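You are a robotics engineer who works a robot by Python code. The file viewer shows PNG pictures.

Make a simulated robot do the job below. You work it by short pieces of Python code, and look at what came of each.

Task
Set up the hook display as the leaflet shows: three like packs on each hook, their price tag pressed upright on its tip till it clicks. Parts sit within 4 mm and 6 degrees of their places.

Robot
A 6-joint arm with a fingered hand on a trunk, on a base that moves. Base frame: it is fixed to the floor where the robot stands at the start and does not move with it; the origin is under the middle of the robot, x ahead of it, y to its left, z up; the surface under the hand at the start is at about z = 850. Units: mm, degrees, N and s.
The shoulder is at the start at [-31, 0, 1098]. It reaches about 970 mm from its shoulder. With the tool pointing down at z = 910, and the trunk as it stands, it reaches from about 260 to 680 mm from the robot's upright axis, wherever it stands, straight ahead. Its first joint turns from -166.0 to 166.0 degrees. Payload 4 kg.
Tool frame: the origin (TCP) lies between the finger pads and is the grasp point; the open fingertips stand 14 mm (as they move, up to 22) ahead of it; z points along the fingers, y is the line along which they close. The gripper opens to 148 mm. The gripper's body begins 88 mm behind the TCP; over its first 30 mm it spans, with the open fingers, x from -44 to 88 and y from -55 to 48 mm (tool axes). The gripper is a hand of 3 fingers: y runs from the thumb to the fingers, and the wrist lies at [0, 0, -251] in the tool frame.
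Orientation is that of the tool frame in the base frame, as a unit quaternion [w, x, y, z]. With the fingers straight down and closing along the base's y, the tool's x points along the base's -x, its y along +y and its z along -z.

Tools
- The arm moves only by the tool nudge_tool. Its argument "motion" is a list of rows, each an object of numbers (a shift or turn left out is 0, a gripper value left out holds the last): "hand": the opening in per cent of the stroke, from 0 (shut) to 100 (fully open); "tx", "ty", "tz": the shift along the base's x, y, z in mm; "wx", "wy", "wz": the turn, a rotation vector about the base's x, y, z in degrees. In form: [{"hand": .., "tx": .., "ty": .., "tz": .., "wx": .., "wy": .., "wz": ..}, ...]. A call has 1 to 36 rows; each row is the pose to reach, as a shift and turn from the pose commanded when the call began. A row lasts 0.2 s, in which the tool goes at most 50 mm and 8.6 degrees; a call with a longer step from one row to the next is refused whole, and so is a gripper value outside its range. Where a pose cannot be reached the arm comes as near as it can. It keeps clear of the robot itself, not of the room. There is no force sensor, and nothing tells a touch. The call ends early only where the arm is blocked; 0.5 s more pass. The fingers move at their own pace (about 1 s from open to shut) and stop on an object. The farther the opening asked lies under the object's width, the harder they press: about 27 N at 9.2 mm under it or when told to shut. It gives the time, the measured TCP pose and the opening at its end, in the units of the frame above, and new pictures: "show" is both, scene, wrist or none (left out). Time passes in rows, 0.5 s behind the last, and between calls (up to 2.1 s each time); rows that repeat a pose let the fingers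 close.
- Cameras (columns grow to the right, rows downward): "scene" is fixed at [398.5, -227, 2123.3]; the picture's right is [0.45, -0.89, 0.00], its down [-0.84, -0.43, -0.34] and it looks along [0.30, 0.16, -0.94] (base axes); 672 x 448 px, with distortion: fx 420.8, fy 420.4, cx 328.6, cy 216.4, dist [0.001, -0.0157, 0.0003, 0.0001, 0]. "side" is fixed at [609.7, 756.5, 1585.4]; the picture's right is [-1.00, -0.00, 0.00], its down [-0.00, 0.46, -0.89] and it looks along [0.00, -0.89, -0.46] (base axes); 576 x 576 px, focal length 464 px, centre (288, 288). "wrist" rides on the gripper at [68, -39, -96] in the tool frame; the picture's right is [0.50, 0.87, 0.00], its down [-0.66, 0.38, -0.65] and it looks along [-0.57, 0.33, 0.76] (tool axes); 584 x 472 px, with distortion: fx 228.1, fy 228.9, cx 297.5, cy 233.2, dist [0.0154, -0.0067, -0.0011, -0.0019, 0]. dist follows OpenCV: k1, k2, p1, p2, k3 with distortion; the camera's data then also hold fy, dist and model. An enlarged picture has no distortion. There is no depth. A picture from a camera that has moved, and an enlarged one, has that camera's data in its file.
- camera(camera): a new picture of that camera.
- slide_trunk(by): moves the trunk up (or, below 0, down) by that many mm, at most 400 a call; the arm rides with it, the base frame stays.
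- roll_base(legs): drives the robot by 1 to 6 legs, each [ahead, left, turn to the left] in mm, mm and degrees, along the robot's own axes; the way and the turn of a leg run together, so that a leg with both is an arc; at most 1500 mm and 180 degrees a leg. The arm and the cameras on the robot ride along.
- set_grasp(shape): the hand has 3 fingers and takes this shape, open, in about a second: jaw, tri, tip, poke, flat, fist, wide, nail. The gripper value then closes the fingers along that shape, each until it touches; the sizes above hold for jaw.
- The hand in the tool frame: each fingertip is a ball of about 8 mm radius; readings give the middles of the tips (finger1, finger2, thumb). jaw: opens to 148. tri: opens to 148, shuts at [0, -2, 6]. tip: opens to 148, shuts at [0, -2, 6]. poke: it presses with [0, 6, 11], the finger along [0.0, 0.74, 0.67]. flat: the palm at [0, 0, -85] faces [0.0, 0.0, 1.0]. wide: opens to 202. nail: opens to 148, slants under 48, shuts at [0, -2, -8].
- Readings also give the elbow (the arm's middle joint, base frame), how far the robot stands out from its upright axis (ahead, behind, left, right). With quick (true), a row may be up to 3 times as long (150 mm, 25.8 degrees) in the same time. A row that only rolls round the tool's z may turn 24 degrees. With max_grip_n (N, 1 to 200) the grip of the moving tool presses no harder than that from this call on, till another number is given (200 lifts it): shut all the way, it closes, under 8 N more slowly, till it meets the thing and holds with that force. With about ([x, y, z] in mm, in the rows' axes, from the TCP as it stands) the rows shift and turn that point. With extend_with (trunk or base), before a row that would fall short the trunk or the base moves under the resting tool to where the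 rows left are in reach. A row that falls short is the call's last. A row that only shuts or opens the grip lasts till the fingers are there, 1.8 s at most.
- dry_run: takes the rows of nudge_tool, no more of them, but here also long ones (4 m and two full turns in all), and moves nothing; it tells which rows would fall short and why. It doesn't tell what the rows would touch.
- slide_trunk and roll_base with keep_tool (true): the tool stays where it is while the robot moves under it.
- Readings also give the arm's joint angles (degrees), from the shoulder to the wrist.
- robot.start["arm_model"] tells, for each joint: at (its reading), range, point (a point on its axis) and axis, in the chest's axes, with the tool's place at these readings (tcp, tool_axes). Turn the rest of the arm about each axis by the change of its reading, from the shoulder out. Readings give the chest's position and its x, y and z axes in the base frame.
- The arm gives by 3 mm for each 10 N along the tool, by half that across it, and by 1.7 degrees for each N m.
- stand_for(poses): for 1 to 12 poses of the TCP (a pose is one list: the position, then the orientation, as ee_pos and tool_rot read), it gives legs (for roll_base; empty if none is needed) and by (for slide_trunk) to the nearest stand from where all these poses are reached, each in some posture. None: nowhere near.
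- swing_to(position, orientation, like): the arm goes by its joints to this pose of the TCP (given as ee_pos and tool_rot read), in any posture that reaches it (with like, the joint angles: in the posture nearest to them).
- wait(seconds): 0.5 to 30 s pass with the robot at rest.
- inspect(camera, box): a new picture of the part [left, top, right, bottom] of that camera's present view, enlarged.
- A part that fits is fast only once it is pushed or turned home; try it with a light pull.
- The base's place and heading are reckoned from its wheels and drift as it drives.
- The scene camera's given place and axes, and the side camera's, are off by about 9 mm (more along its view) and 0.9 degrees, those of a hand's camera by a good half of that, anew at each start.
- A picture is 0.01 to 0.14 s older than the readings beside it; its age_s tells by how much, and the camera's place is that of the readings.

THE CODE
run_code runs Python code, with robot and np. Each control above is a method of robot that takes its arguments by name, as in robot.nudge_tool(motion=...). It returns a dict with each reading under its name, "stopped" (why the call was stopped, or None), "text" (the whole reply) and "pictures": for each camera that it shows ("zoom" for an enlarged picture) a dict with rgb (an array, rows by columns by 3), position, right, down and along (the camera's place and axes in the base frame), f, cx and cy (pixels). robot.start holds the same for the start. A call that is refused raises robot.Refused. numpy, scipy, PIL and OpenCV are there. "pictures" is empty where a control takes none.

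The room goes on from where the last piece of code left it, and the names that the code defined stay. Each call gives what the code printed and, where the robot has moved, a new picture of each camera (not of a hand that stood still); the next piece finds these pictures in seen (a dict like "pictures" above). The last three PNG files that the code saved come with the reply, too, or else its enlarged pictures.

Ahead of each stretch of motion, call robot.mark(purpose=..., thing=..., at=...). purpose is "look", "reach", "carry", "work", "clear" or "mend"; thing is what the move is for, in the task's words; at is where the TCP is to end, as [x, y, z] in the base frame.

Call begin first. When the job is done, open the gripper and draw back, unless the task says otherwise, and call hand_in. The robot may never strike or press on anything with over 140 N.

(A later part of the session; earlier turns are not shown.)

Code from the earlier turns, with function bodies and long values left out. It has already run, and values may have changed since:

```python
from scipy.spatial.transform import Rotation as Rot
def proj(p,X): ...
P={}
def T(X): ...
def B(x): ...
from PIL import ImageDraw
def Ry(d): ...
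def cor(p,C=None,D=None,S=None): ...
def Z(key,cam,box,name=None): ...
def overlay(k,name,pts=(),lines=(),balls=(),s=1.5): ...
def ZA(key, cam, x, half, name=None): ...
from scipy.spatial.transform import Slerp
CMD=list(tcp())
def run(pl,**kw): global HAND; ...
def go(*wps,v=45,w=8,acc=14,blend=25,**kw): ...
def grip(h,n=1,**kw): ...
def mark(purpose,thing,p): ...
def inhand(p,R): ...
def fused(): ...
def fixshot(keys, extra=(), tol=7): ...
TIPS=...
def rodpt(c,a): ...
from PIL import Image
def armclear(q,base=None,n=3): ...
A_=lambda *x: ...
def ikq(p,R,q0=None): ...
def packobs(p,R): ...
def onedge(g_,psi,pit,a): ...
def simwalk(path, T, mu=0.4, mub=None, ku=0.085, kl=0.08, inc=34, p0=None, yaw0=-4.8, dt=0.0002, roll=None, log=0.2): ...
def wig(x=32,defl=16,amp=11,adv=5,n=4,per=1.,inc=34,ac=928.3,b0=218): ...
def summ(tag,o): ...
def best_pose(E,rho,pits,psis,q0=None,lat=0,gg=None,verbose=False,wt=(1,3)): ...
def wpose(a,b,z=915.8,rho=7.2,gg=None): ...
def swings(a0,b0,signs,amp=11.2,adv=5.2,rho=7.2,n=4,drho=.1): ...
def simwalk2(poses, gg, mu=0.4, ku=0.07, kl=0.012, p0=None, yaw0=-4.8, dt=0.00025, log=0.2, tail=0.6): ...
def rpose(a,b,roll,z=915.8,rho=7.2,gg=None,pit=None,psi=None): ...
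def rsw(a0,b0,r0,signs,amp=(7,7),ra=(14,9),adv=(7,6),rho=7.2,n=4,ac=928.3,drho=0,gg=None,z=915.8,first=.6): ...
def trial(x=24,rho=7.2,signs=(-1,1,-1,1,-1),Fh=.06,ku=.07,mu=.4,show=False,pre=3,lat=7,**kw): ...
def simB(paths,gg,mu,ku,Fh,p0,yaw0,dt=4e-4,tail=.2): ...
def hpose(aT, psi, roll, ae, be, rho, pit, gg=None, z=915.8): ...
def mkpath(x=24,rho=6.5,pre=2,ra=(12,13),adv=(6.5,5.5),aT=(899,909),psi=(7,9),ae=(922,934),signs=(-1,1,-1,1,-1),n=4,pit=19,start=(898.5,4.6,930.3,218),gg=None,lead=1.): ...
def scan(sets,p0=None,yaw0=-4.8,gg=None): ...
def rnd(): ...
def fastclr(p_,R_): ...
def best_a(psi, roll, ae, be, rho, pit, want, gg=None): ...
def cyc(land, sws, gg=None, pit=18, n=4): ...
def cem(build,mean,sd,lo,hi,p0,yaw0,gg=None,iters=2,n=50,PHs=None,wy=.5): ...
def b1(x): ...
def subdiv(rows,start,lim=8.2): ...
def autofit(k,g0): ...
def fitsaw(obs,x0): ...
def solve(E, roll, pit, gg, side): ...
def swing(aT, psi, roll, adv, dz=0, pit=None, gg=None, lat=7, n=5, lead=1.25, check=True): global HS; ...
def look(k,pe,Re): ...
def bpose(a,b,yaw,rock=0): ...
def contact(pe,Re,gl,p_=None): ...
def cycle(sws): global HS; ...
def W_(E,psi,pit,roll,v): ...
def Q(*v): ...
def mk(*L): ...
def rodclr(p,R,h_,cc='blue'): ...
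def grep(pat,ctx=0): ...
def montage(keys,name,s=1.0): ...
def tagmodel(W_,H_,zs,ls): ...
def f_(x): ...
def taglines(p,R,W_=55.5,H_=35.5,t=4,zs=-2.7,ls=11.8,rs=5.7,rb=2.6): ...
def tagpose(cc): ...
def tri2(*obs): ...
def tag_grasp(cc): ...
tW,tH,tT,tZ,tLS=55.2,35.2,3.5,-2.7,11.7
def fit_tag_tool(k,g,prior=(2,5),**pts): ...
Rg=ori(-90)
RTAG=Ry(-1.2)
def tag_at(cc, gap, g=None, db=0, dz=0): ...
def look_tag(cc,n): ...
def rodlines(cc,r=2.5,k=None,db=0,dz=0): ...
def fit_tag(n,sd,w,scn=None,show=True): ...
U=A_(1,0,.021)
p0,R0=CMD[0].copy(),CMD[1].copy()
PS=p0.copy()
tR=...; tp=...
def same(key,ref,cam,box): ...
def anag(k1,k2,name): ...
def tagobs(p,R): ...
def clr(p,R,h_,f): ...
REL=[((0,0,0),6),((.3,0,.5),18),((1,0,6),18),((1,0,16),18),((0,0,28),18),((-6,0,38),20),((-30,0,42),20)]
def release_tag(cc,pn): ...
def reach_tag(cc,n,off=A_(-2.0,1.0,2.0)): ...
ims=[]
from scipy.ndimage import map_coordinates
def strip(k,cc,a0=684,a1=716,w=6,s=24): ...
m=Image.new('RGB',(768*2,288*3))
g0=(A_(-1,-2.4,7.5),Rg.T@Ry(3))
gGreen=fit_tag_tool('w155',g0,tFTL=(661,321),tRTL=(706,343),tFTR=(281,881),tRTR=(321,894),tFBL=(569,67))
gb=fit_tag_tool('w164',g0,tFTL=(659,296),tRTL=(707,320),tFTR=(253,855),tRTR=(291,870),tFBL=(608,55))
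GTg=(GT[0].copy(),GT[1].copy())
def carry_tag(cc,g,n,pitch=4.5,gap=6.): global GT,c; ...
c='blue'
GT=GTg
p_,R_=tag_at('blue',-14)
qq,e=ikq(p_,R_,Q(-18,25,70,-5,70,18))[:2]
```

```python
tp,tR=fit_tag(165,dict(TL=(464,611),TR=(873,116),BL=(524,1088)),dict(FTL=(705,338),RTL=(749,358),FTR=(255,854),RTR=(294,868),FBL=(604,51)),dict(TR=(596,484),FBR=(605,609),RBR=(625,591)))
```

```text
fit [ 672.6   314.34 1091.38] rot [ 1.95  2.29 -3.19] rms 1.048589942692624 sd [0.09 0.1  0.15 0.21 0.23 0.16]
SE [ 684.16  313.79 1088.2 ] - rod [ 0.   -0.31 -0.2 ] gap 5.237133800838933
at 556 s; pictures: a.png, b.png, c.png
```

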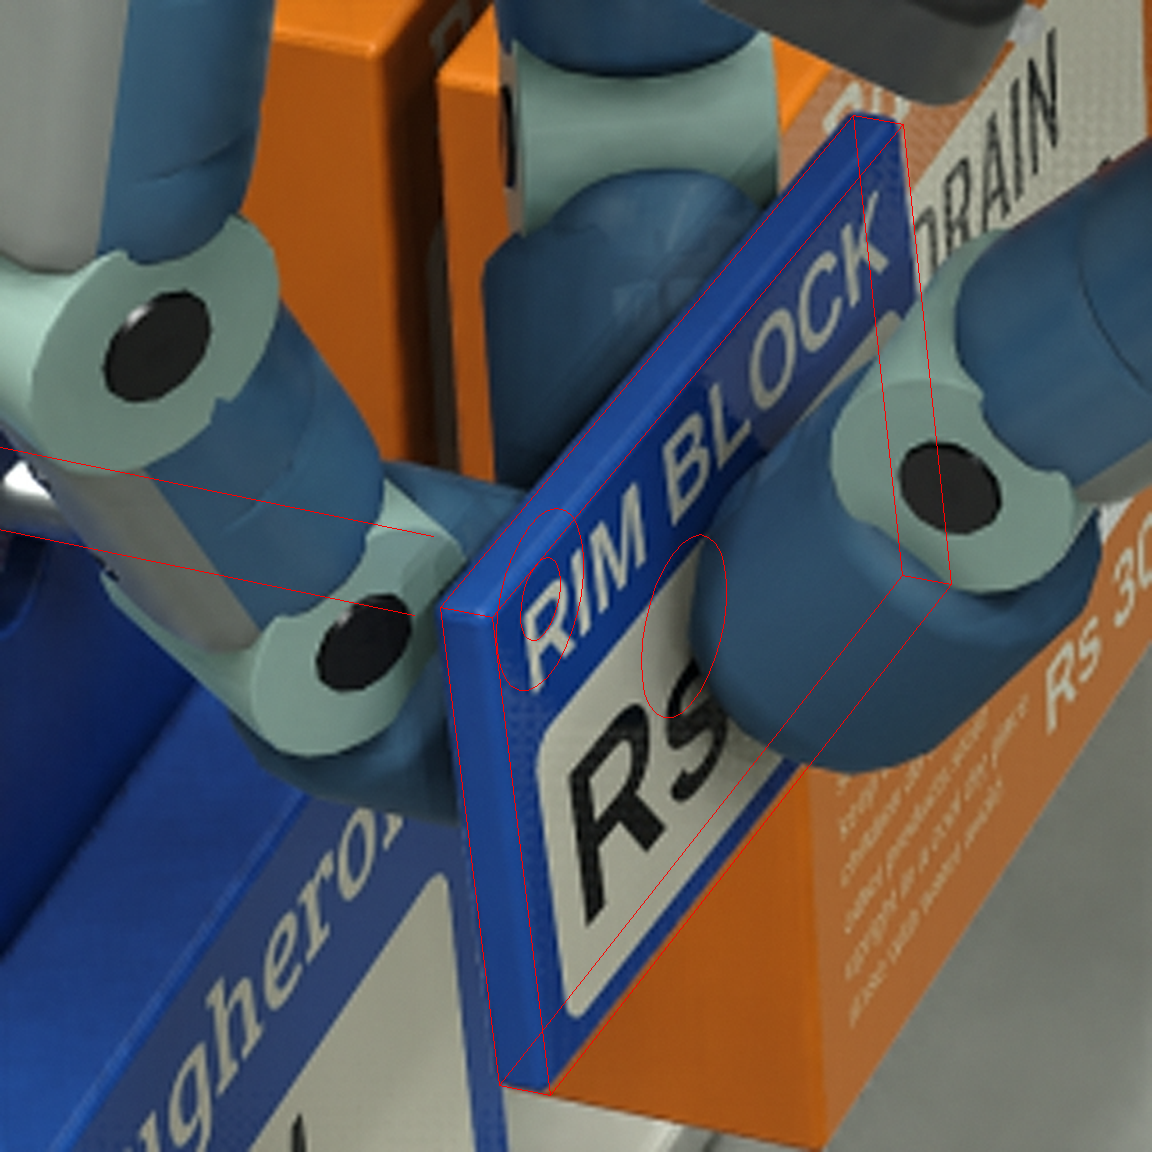

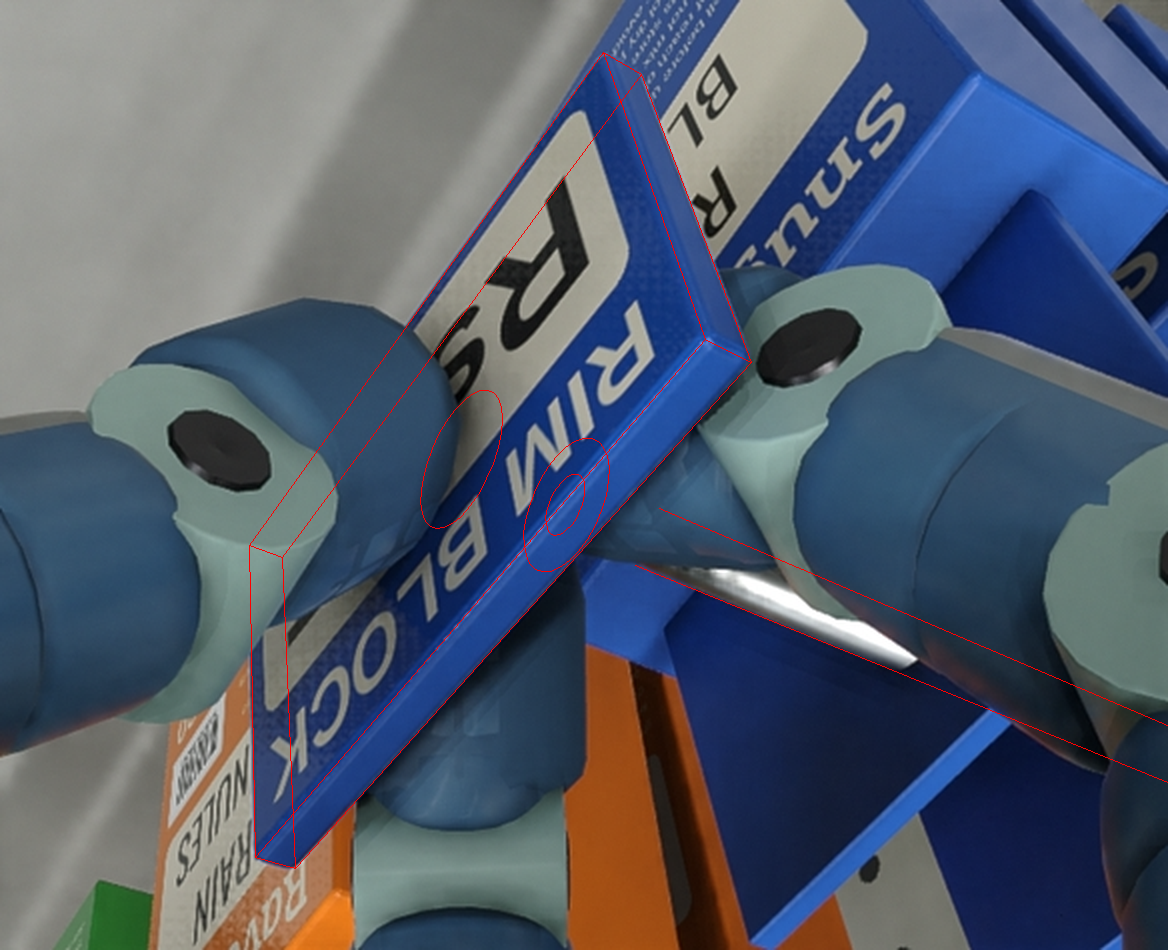

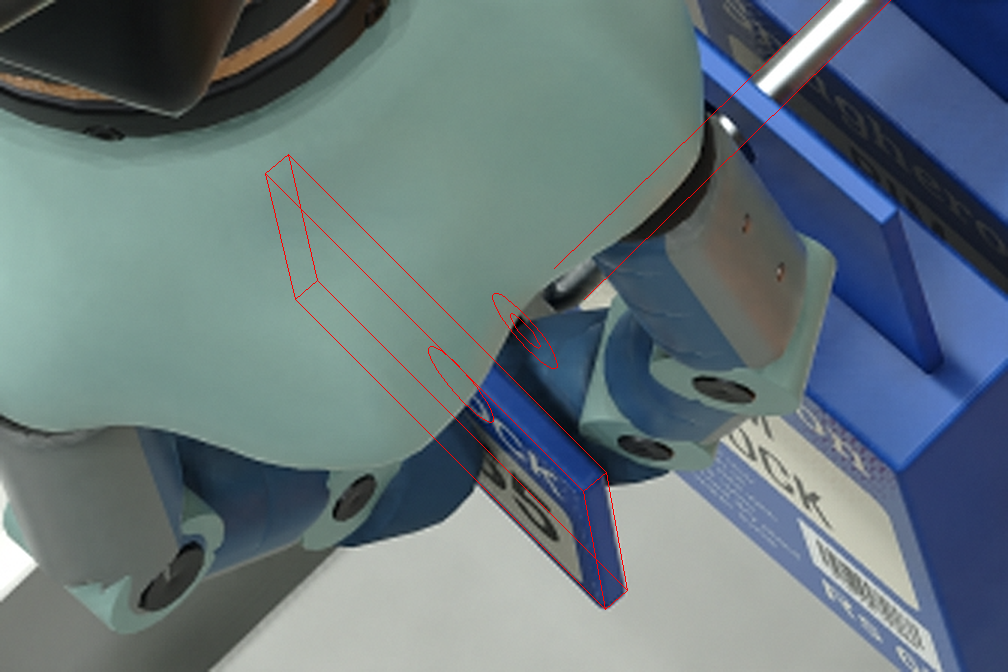

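```python
def square_tag(tp,tR,n,gap=2.2):
    global GT
    GT=inhand(tp,tR);pt,Rt=tag_at(c,gap);print(pt-CMD[0])
    run([(CMD[0]*.4+pt*.6,Slerp([0,1],Rot.from_matrix([CMD[1],Rt]))(.6).as_matrix(),0.),(pt,Rt,0.)])
    fused();look_tag(c,n);fixshot(['w%db'%n])
square_tag(tp,tR,166)
```

```text
[ 2.33 -0.02 -0.52]
t 556.9 rows 2 tcp [ 677.7   314.81 1096.8 ] err [ 3.09 -0.81 -1.42] [-0.01  0.45  0.02] gap 8.5 tips [[9.3, 7.1, 4.9], [-9.3, 5.1, 5.0], [0.0, -8.9, 3.9]] q [-21.  23.   0.  74.  -8.  67.  21.]
read-CMD [ 3.09 -0.81 -1.42] cam-CMD [ 3.16 -1.77 -0.91]
w166b 16 [0.41 0.24]
shot [-1.1   0.45 -1.67 -0.06  0.07 -0.07] rms 0.7565782586790062
at 557 s; pictures: scene, wrist, side, a.png, b.png, c.png
```

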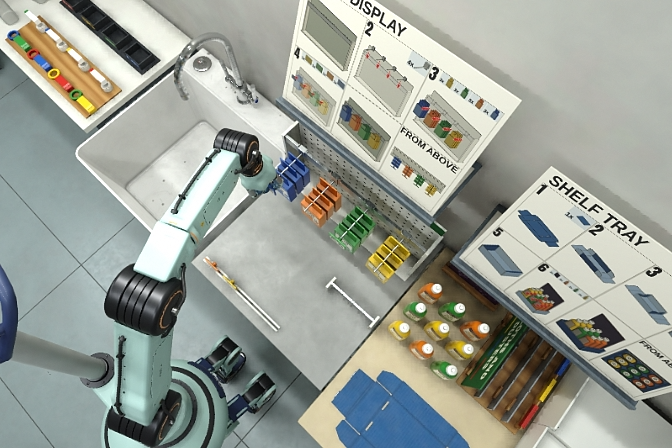

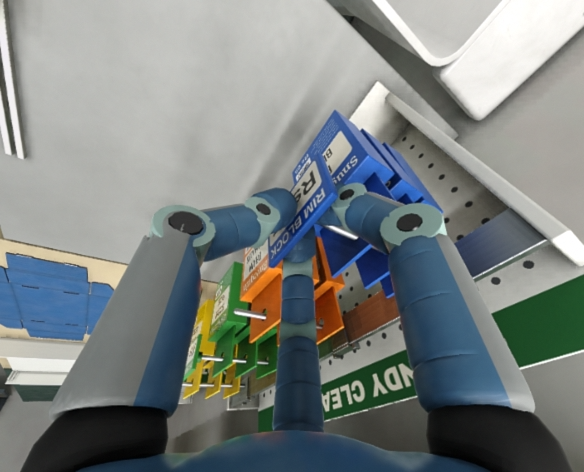

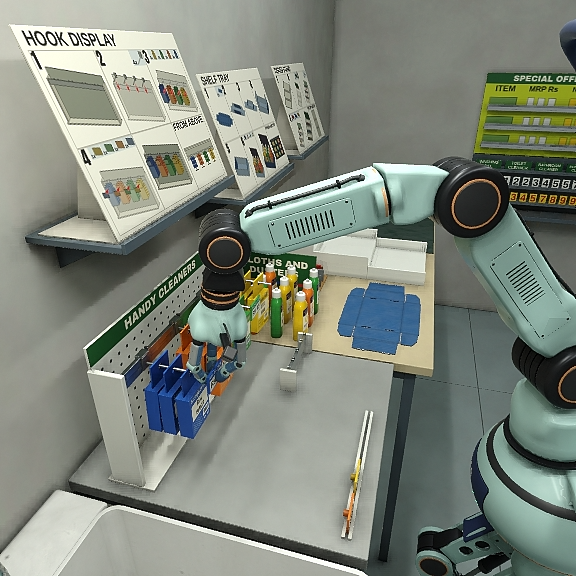

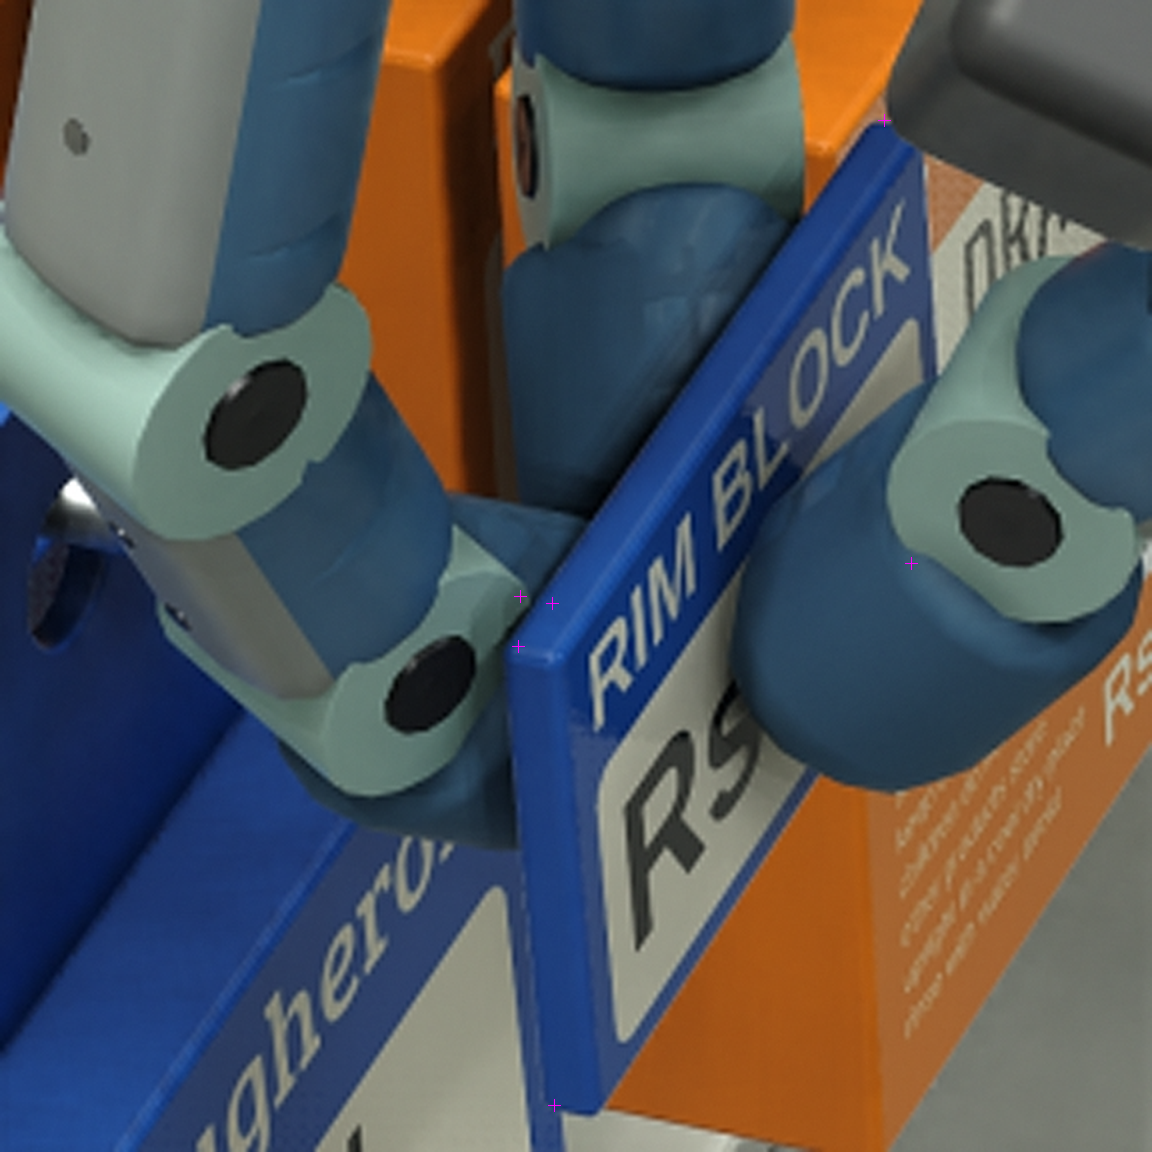

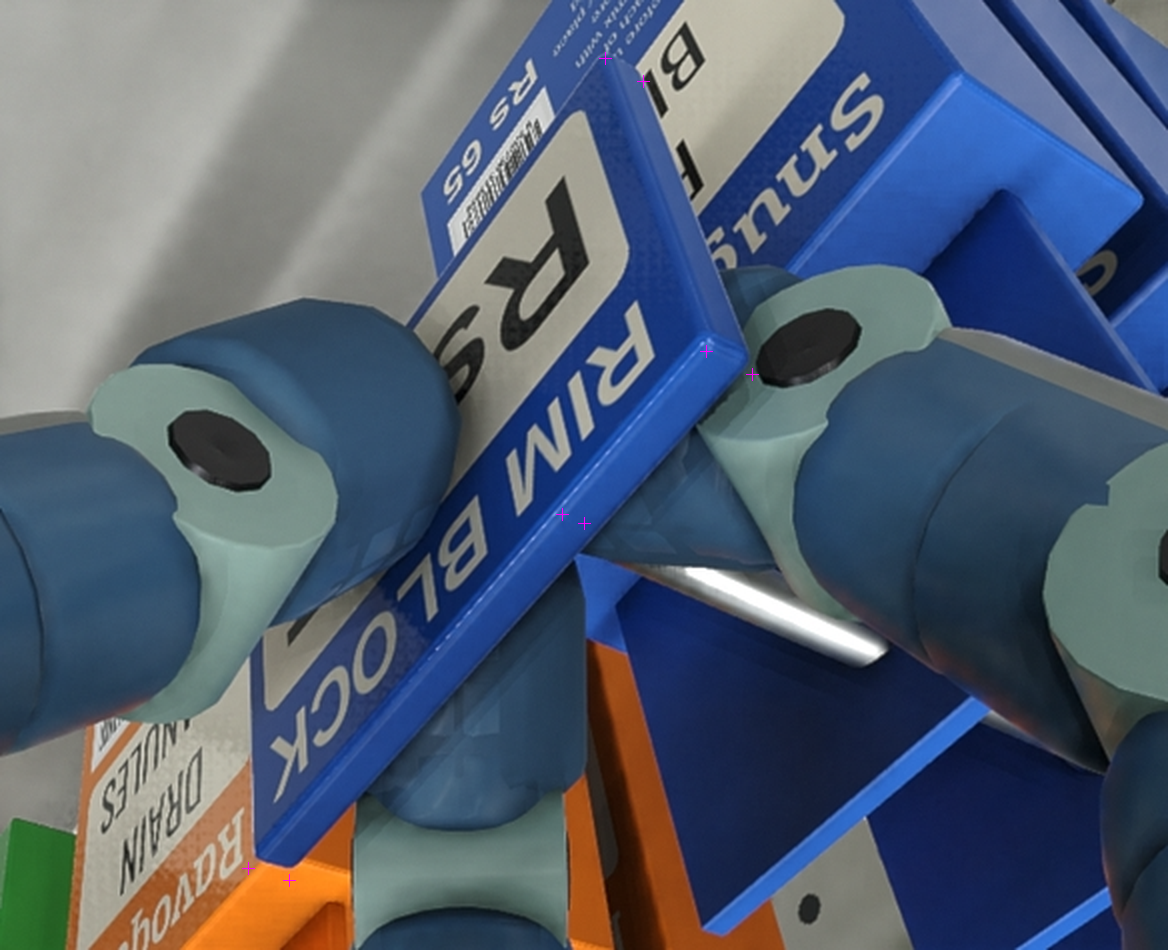

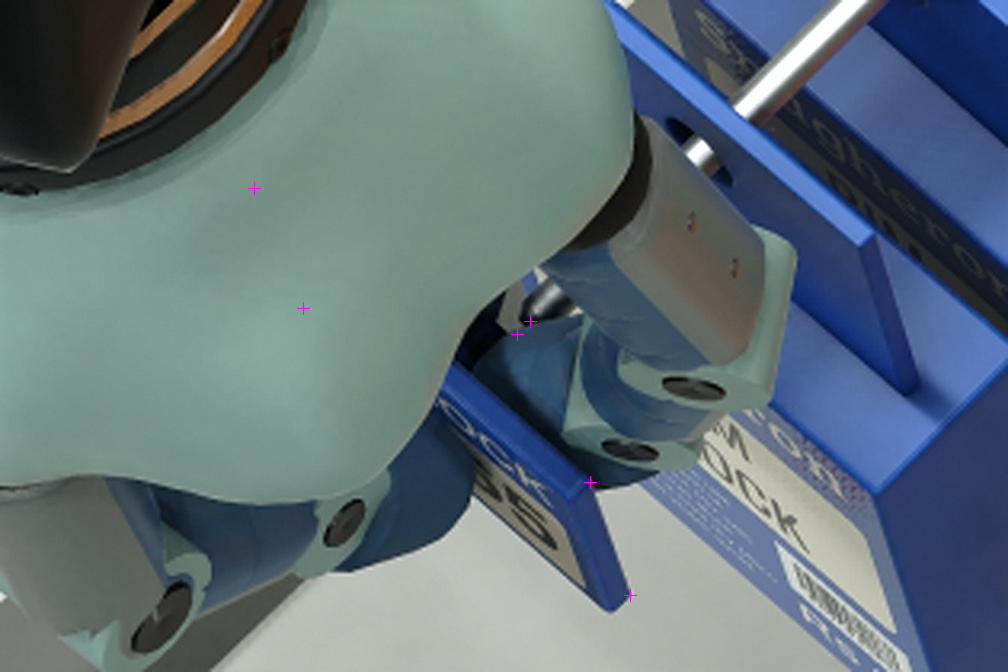

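```python
tp,tR=fit_tag(166,dict(TL=(533,659),BL=(577,1112)),dict(FTL=(705,338),RTL=(749,358),FTR=(256,854),RTR=(295,868),FBL=(604,51)),dict(TR=(579,492),FBR=(612,613),RBR=(631,595)),show=False)
def seatlines(cc,k): 
    se=rodpt(cc,TIPS[cc][0]+8.4);return taglines(se-RTAG@A_(tLS,0,tZ),RTAG,tW,tH,tT)+rodlines(cc,k=k)
def press_tag(tp,tR,n,bias=A_(0,-.3,0)):
    global PS,D0,R0,GT
    GT=inhand(tp,tR);se=tp+tR@A_(tLS,0,tZ);e=se-rodpt(c,se[0]);gap=TIPS[c][0]-se[0]
    assert np.linalg.norm(e)<1.2,e
    R0=CMD[1].copy();PS=CMD[0]-e*.7+bias;D0=gap+8.3
    mark('work',c+' price tag',PS+U*D0)
    run([(PS+U*d,R0,0.) for d in (gap*.7,gap+.8,gap+3.2,gap+5.8,D0,D0+2.3,D0+4.3,D0+5.8,D0+5.8)],max_grip_n=28);fused()
    k='sd%d'%n;ZA(k,'side',TIPS[c]+[7,0,2],36);overlay(k,'a.png',lines=seatlines(c,k),s=1.5)
    k='sc%d'%n;ZA(k,'scene',TIPS[c]+[7,0,2],36);overlay(k,'c.png',lines=seatlines(c,k),s=1.5)
def pull_tag(n,pull=1.9):
    run([(PS+U*d,R0,0.) for d in (D0+2.5,D0-.4,D0-pull)]);fused()
    k='sd%d'%n;ZA(k,'side',TIPS[c]+[7,0,2],36);overlay(k,'b.png',lines=seatlines(c,k),s=1.5)
press_tag(tp,tR,167)
```

```text
fit [ 674.12  314.1  1090.65] rot [-0.38 -0.87 -0.13] rms 1.0063331680552088 sd [0.1  0.11 0.16 0.23 0.27 0.2 ]
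SE [ 685.86  314.06 1088.13] - rod [ 0.   -0.04 -0.32] gap 3.5362337843206433
t 559.0 rows 9 tcp [ 689.83  314.67 1097.1 ] err [-2.42 -0.68 -1.72] [-0.05  0.19 -0.07] gap 8.9 tips [[10.6, 3.8, 4.1], [-8.6, 2.7, 4.3], [-0.2, -9.8, 5.5]] q [-20.  25.   0.  70.  -8.  68.  20.]
read-CMD [-2.42 -0.68 -1.72] cam-CMD [-2.32 -2.37 -0.7 ]
at 559 s; pictures: scene, wrist, side, a.png, c.png
```

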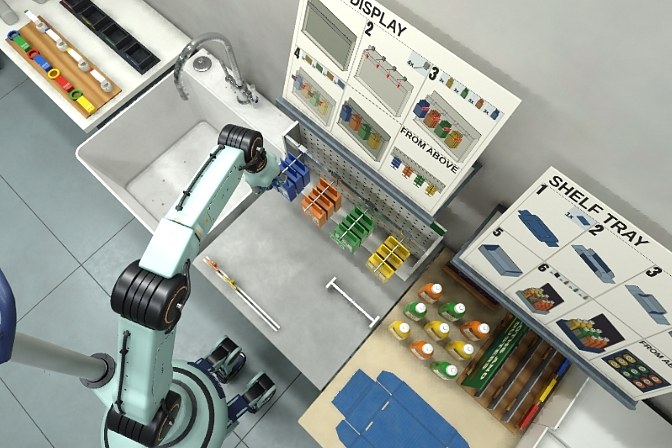

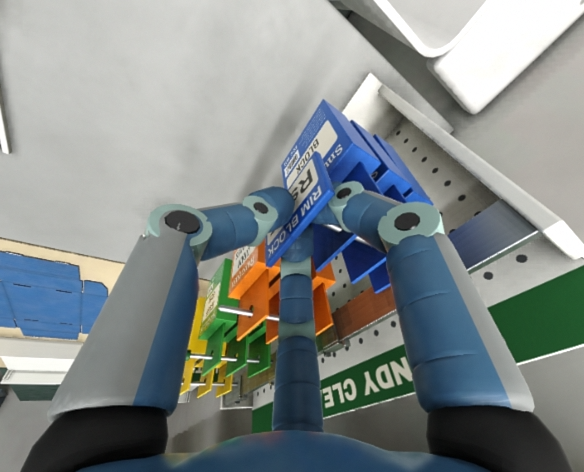

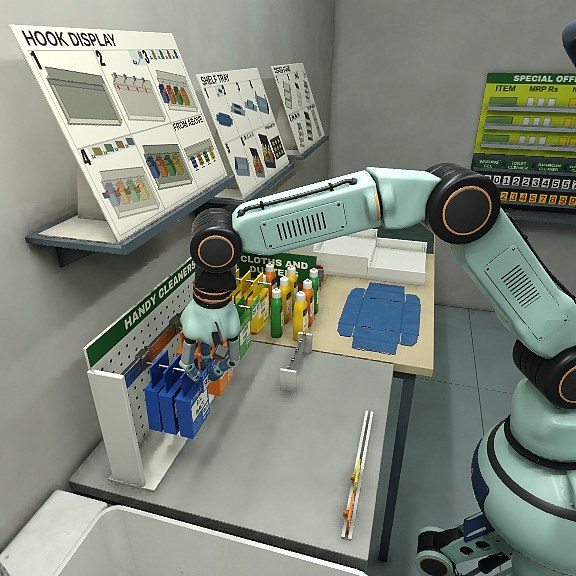

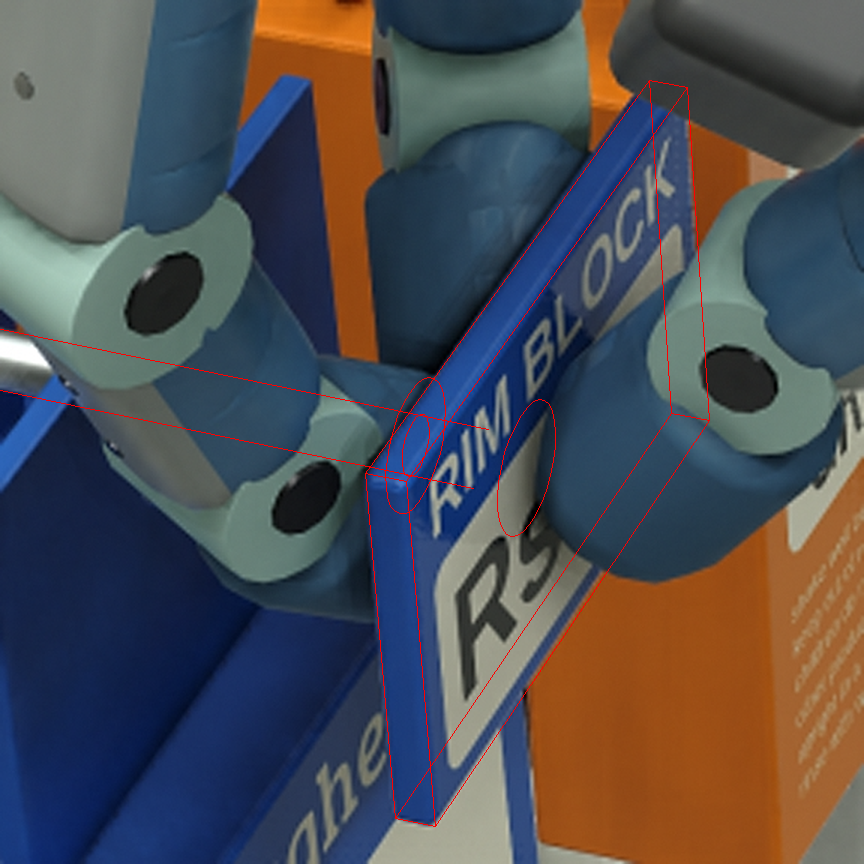

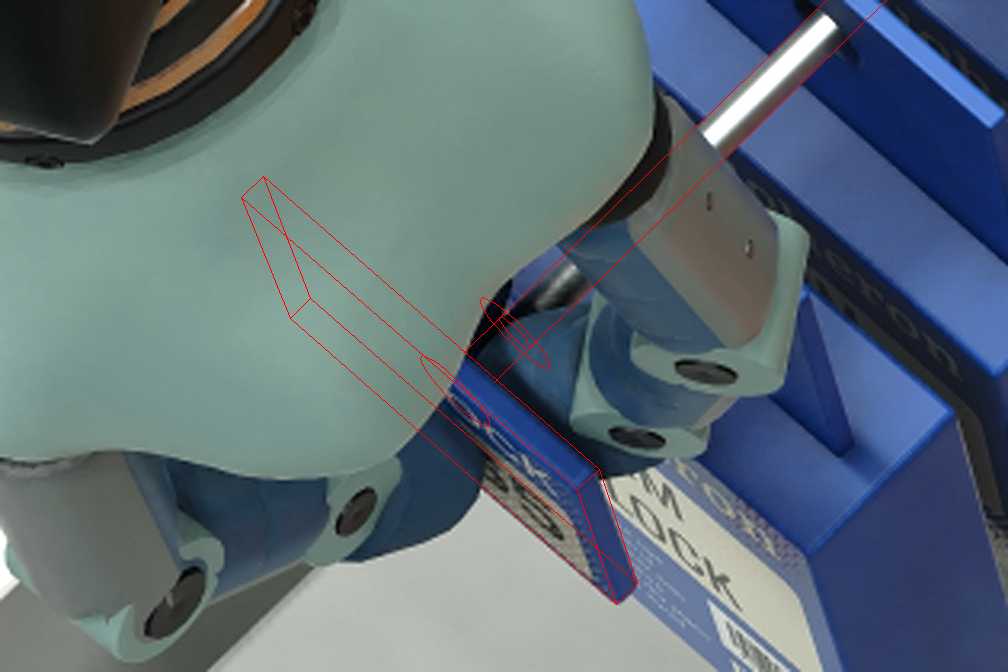

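```python
pull_tag(168)
```

```text
t 559.9 rows 3 tcp [ 687.8   314.14 1097.5 ] err [ 3.25 -1.21 -1.15] [-0.13 -0.32 -0.07] gap 8.8 tips [[10.8, 6.6, 4.9], [-7.8, 4.2, 5.2], [1.0, -8.7, 4.0]] q [-21.  24.   0.  72.  -9.  68.  20.]
read-CMD [ 3.25 -1.21 -1.15] cam-CMD [ 4.61 -1.03  0.27]
at 560 s; pictures: scene, wrist, side, b.png
```

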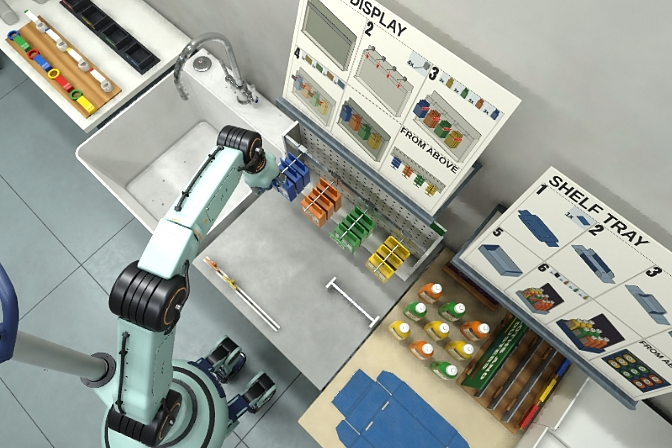

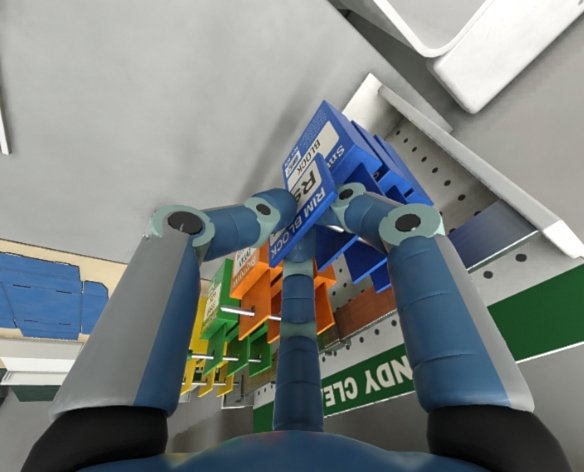

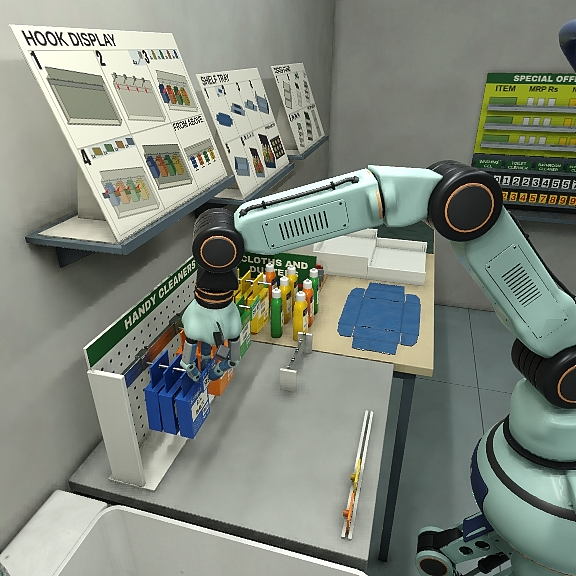

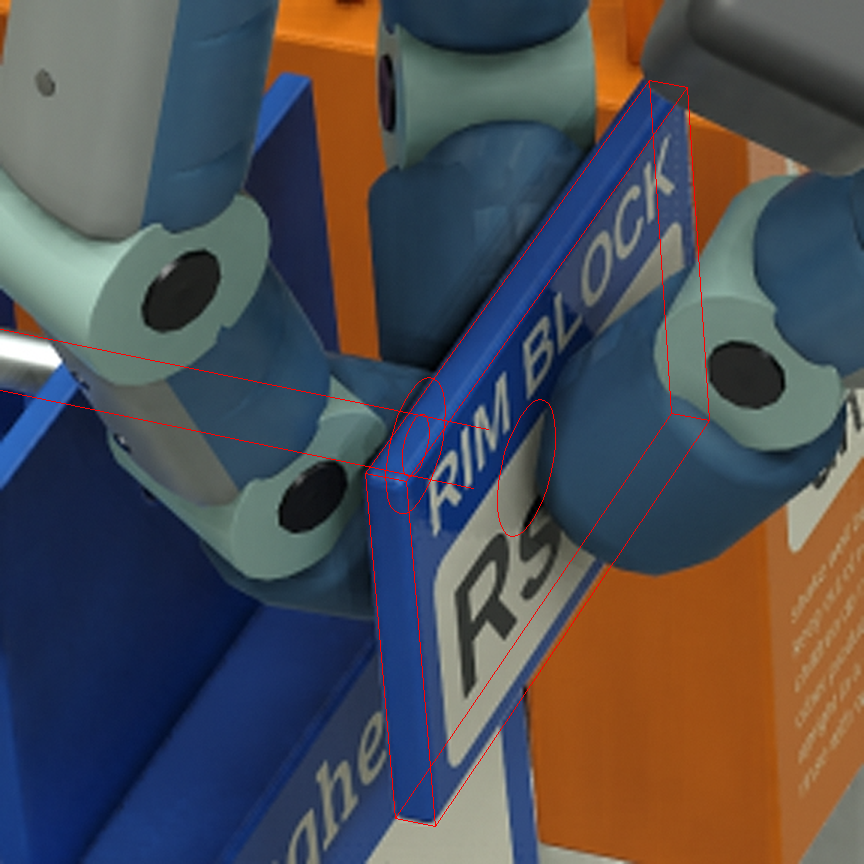

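```python
run([(PS+U*(D0-2.6),R0,0.)]);fused()
k='sd169';ZA(k,'side',TIPS[c]+[7,0,2],36);anag('sd167','sd169','b.png')
```

```text
t 560.3 rows 1 tcp [ 687.51  313.65 1097.6 ] err [ 3.66 -1.7  -1.04] [ 0.04 -0.29 -0.22] gap 8.7 tips [[10.8, 6.6, 4.9], [-7.6, 4.9, 5.0], [1.0, -8.7, 4.0]] q [-21.  24.   0.  72.  -9.  67.  20.]
read-CMD [ 3.66 -1.7  -1.04] cam-CMD [ 4.72 -1.43  0.05]
at 560 s; pictures: scene, wrist, side, b.png
```

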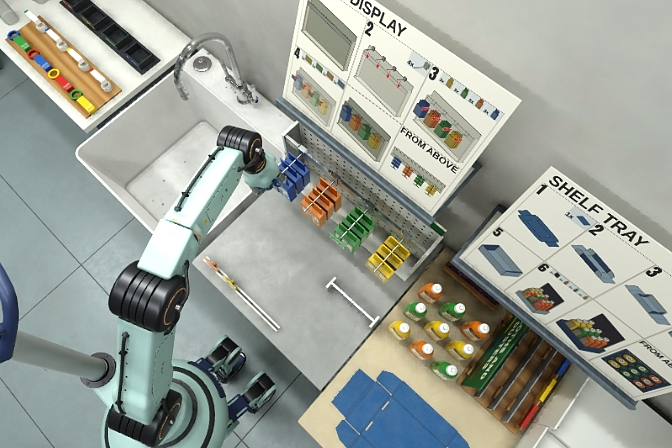

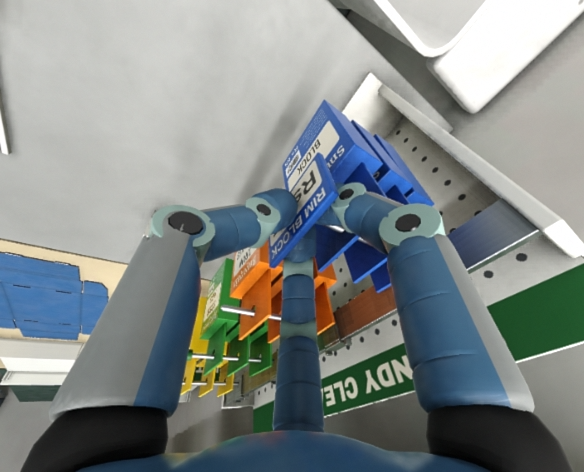

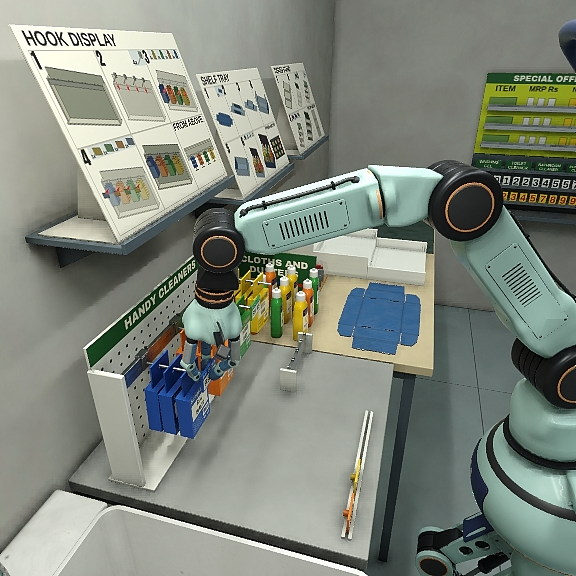

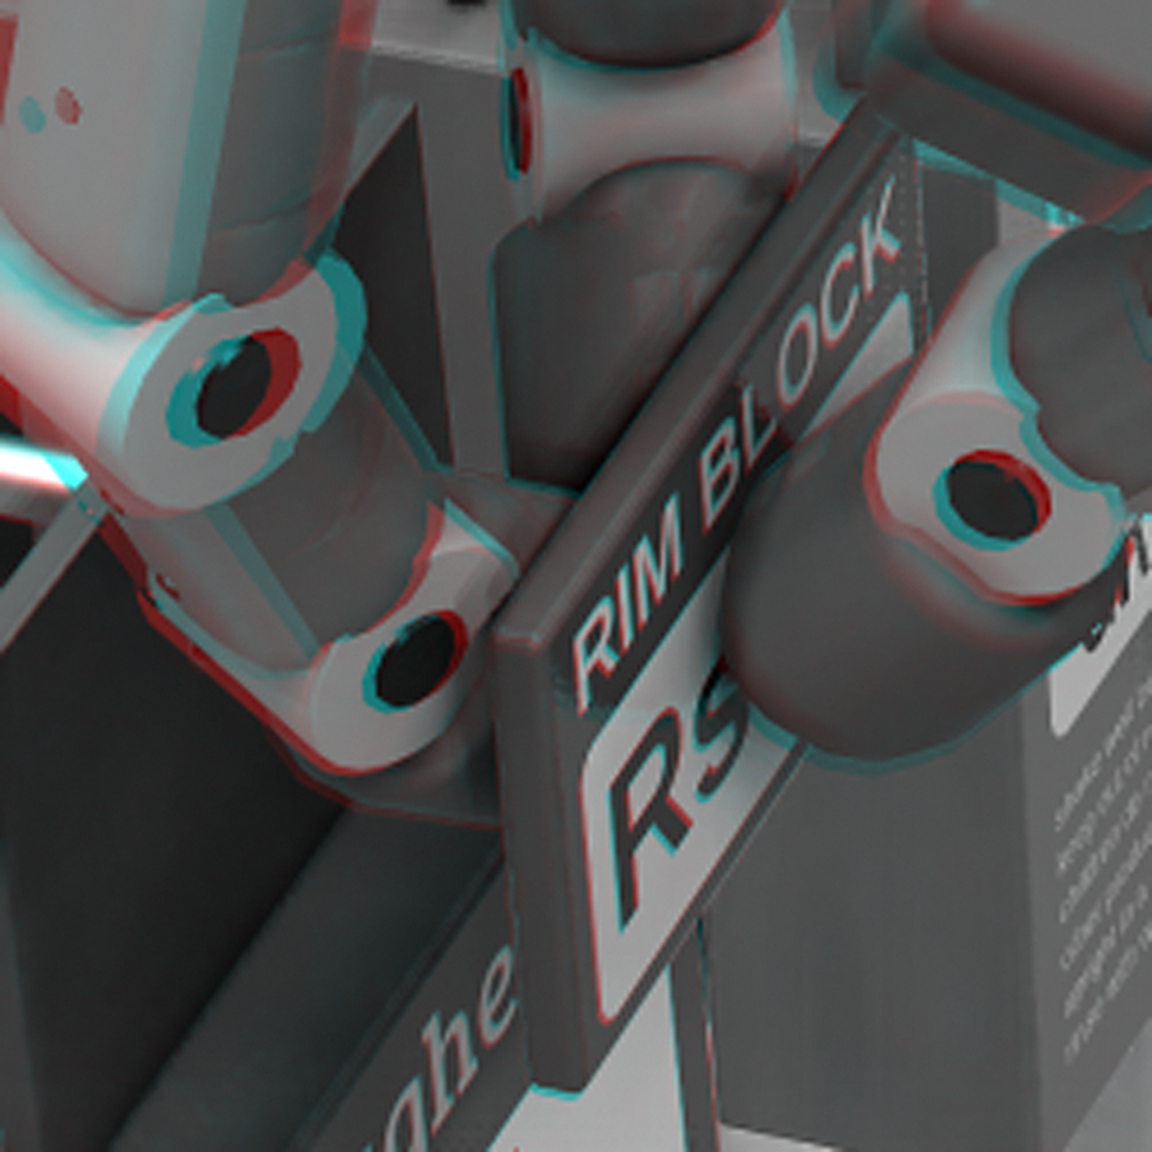

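```python
se=rodpt(c,TIPS[c][0]+8.4);tps=se-RTAG@A_(tLS,0,tZ);pa=A_(688.0,314.2,1097.5)
print([(clr(pa+d,R0,h_,tagobs(tps,RTAG))[0],clr(pa+d,R0,h_,packobs(A_(720.5,314,1087),np.eye(3)))[0]) for d,h_ in REL[1:]])
release_tag('blue',PS+U*(D0-.6))
f=reach_tag('orange',170,off=A_(-2.3,.8,2.4))
ZA('scB','scene',TIPS['blue']+[7,0,2],40);overlay('scB','c.png',lines=seatlines('blue','scB'),s=1.5)
```

```text
[(2.4, 7.1), (3.2, 7.8), (3.5, 10.5), (7.6, 18.2), (14.0, 29.3), (21.4, 49.8)]
t 562.5 rows 6 tcp [ 679.99  315.92 1137.4 ] err [ 2.14  0.58 -1.28] [ 0.09 -0.2  -0.05] gap 30.3 tips [[19.5, 11.4, 6.1], [-20.1, 10.9, 6.0], [0.7, -22.4, 5.5]] q [-22.  22.   0.  69.  -8.  73.  20.]
t 566.3 rows 18 tcp [425.22 342.17 874.  ] err [ 2.19 -2.02 -2.4 ] [-0.02  0.16  0.08] gap 32.0 tips [[20.5, 12.8, 6.6], [-21.0, 11.7, 5.7], [0.0, -23.7, 6.1]] q [-34.  19.   0. 127. -11.  27.  44.]
read-CMD [ 2.19 -2.02 -2.4 ] cam-CMD [ 2.72 -3.16 -2.49]
at 566 s; pictures: scene, wrist, side, b.png, a.png, c.png
```

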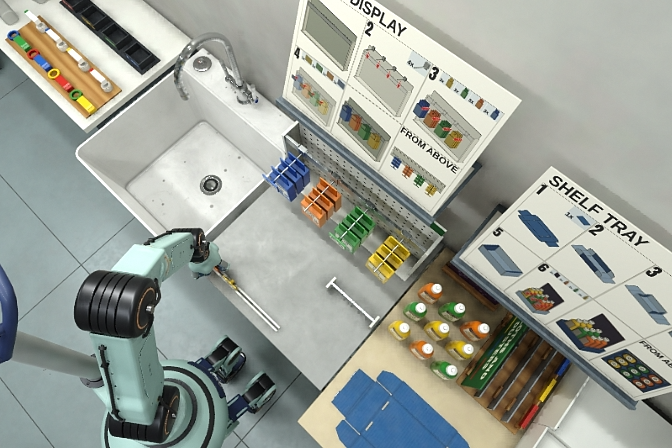

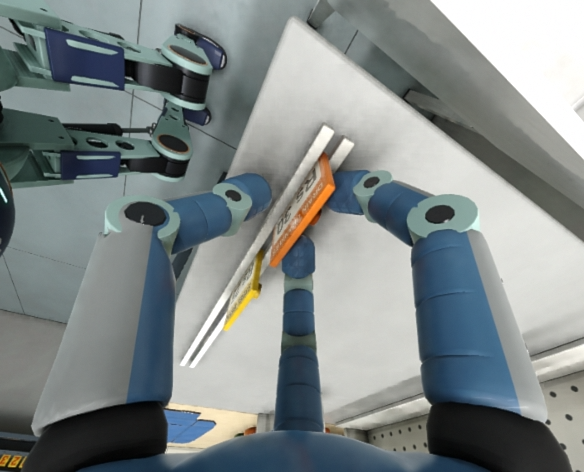

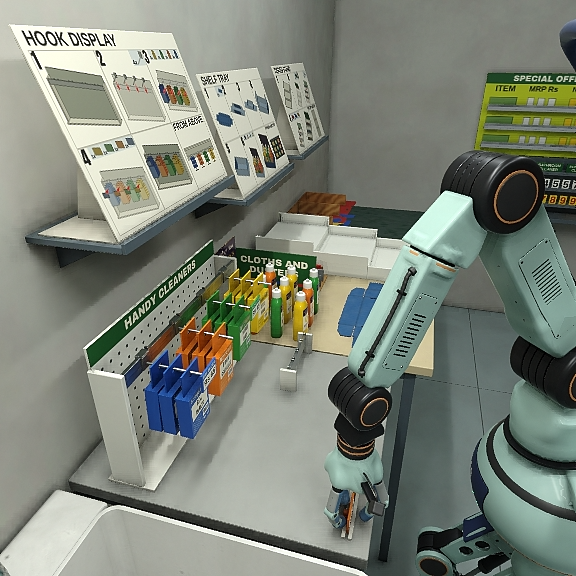

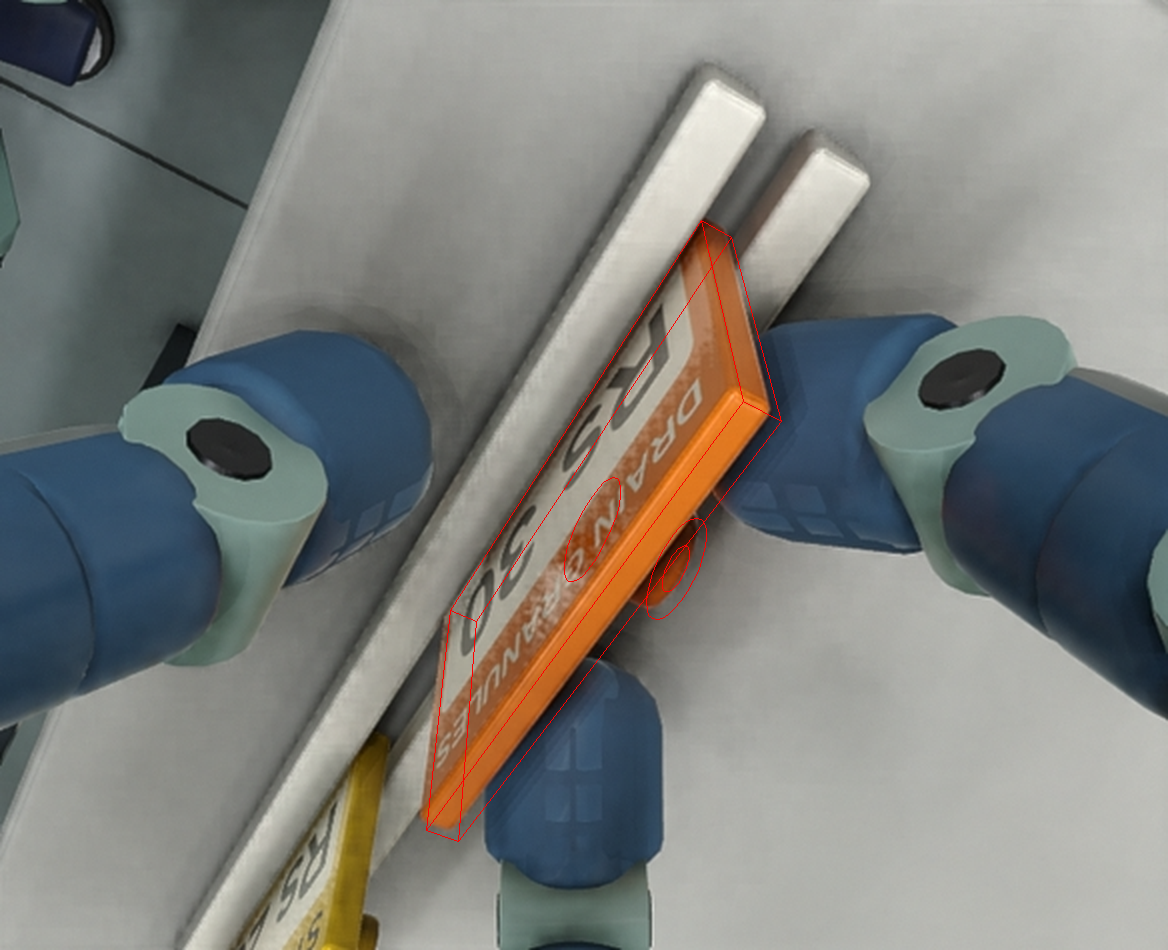

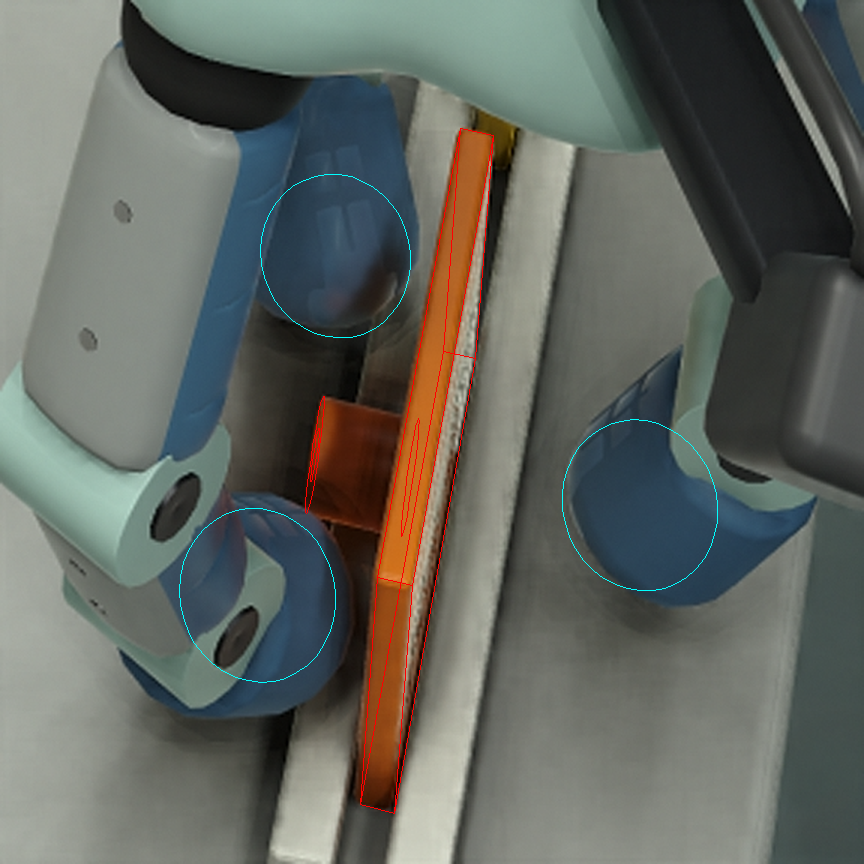

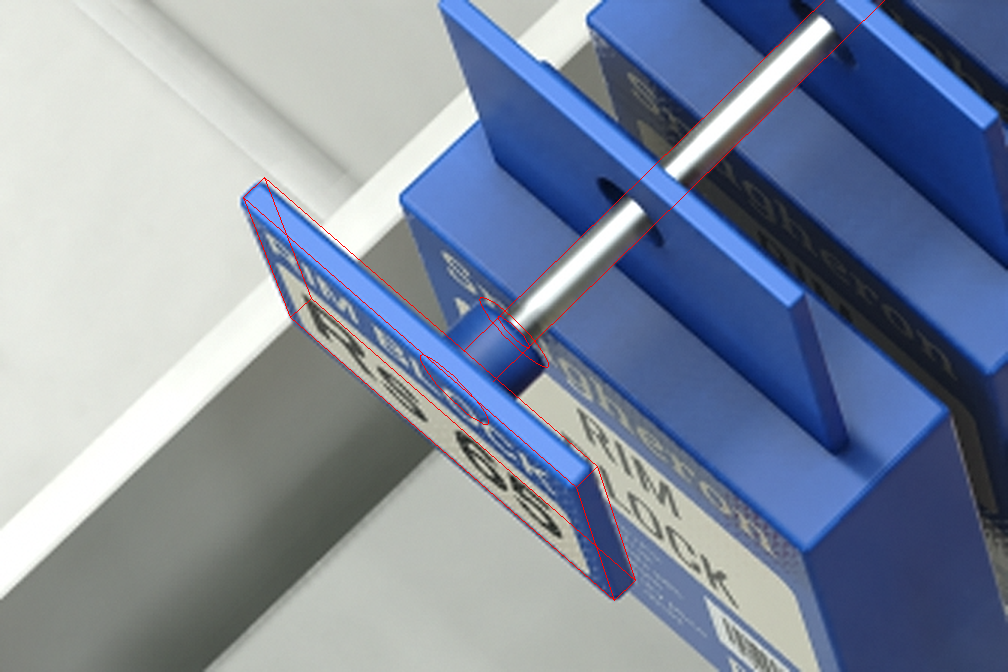

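```python
grip(0,n=3,max_grip_n=22)
Z('w171','wrist',[245,145,385,280]);overlay('w171','b.png',s=2)
```

```text
t 568.1 rows 3 tcp [426.12 342.3  873.2 ] err [ 3.09 -1.89 -3.2 ] [-0.02  0.16  0.08] gap 7.7 tips [[11.7, 6.2, 4.5], [-8.9, 4.7, 5.1], [-0.4, -9.1, 5.4]] q [-34.  19.   0. 127. -11.  27.  44.]
at 568 s; pictures: scene, wrist, side, b.png
```

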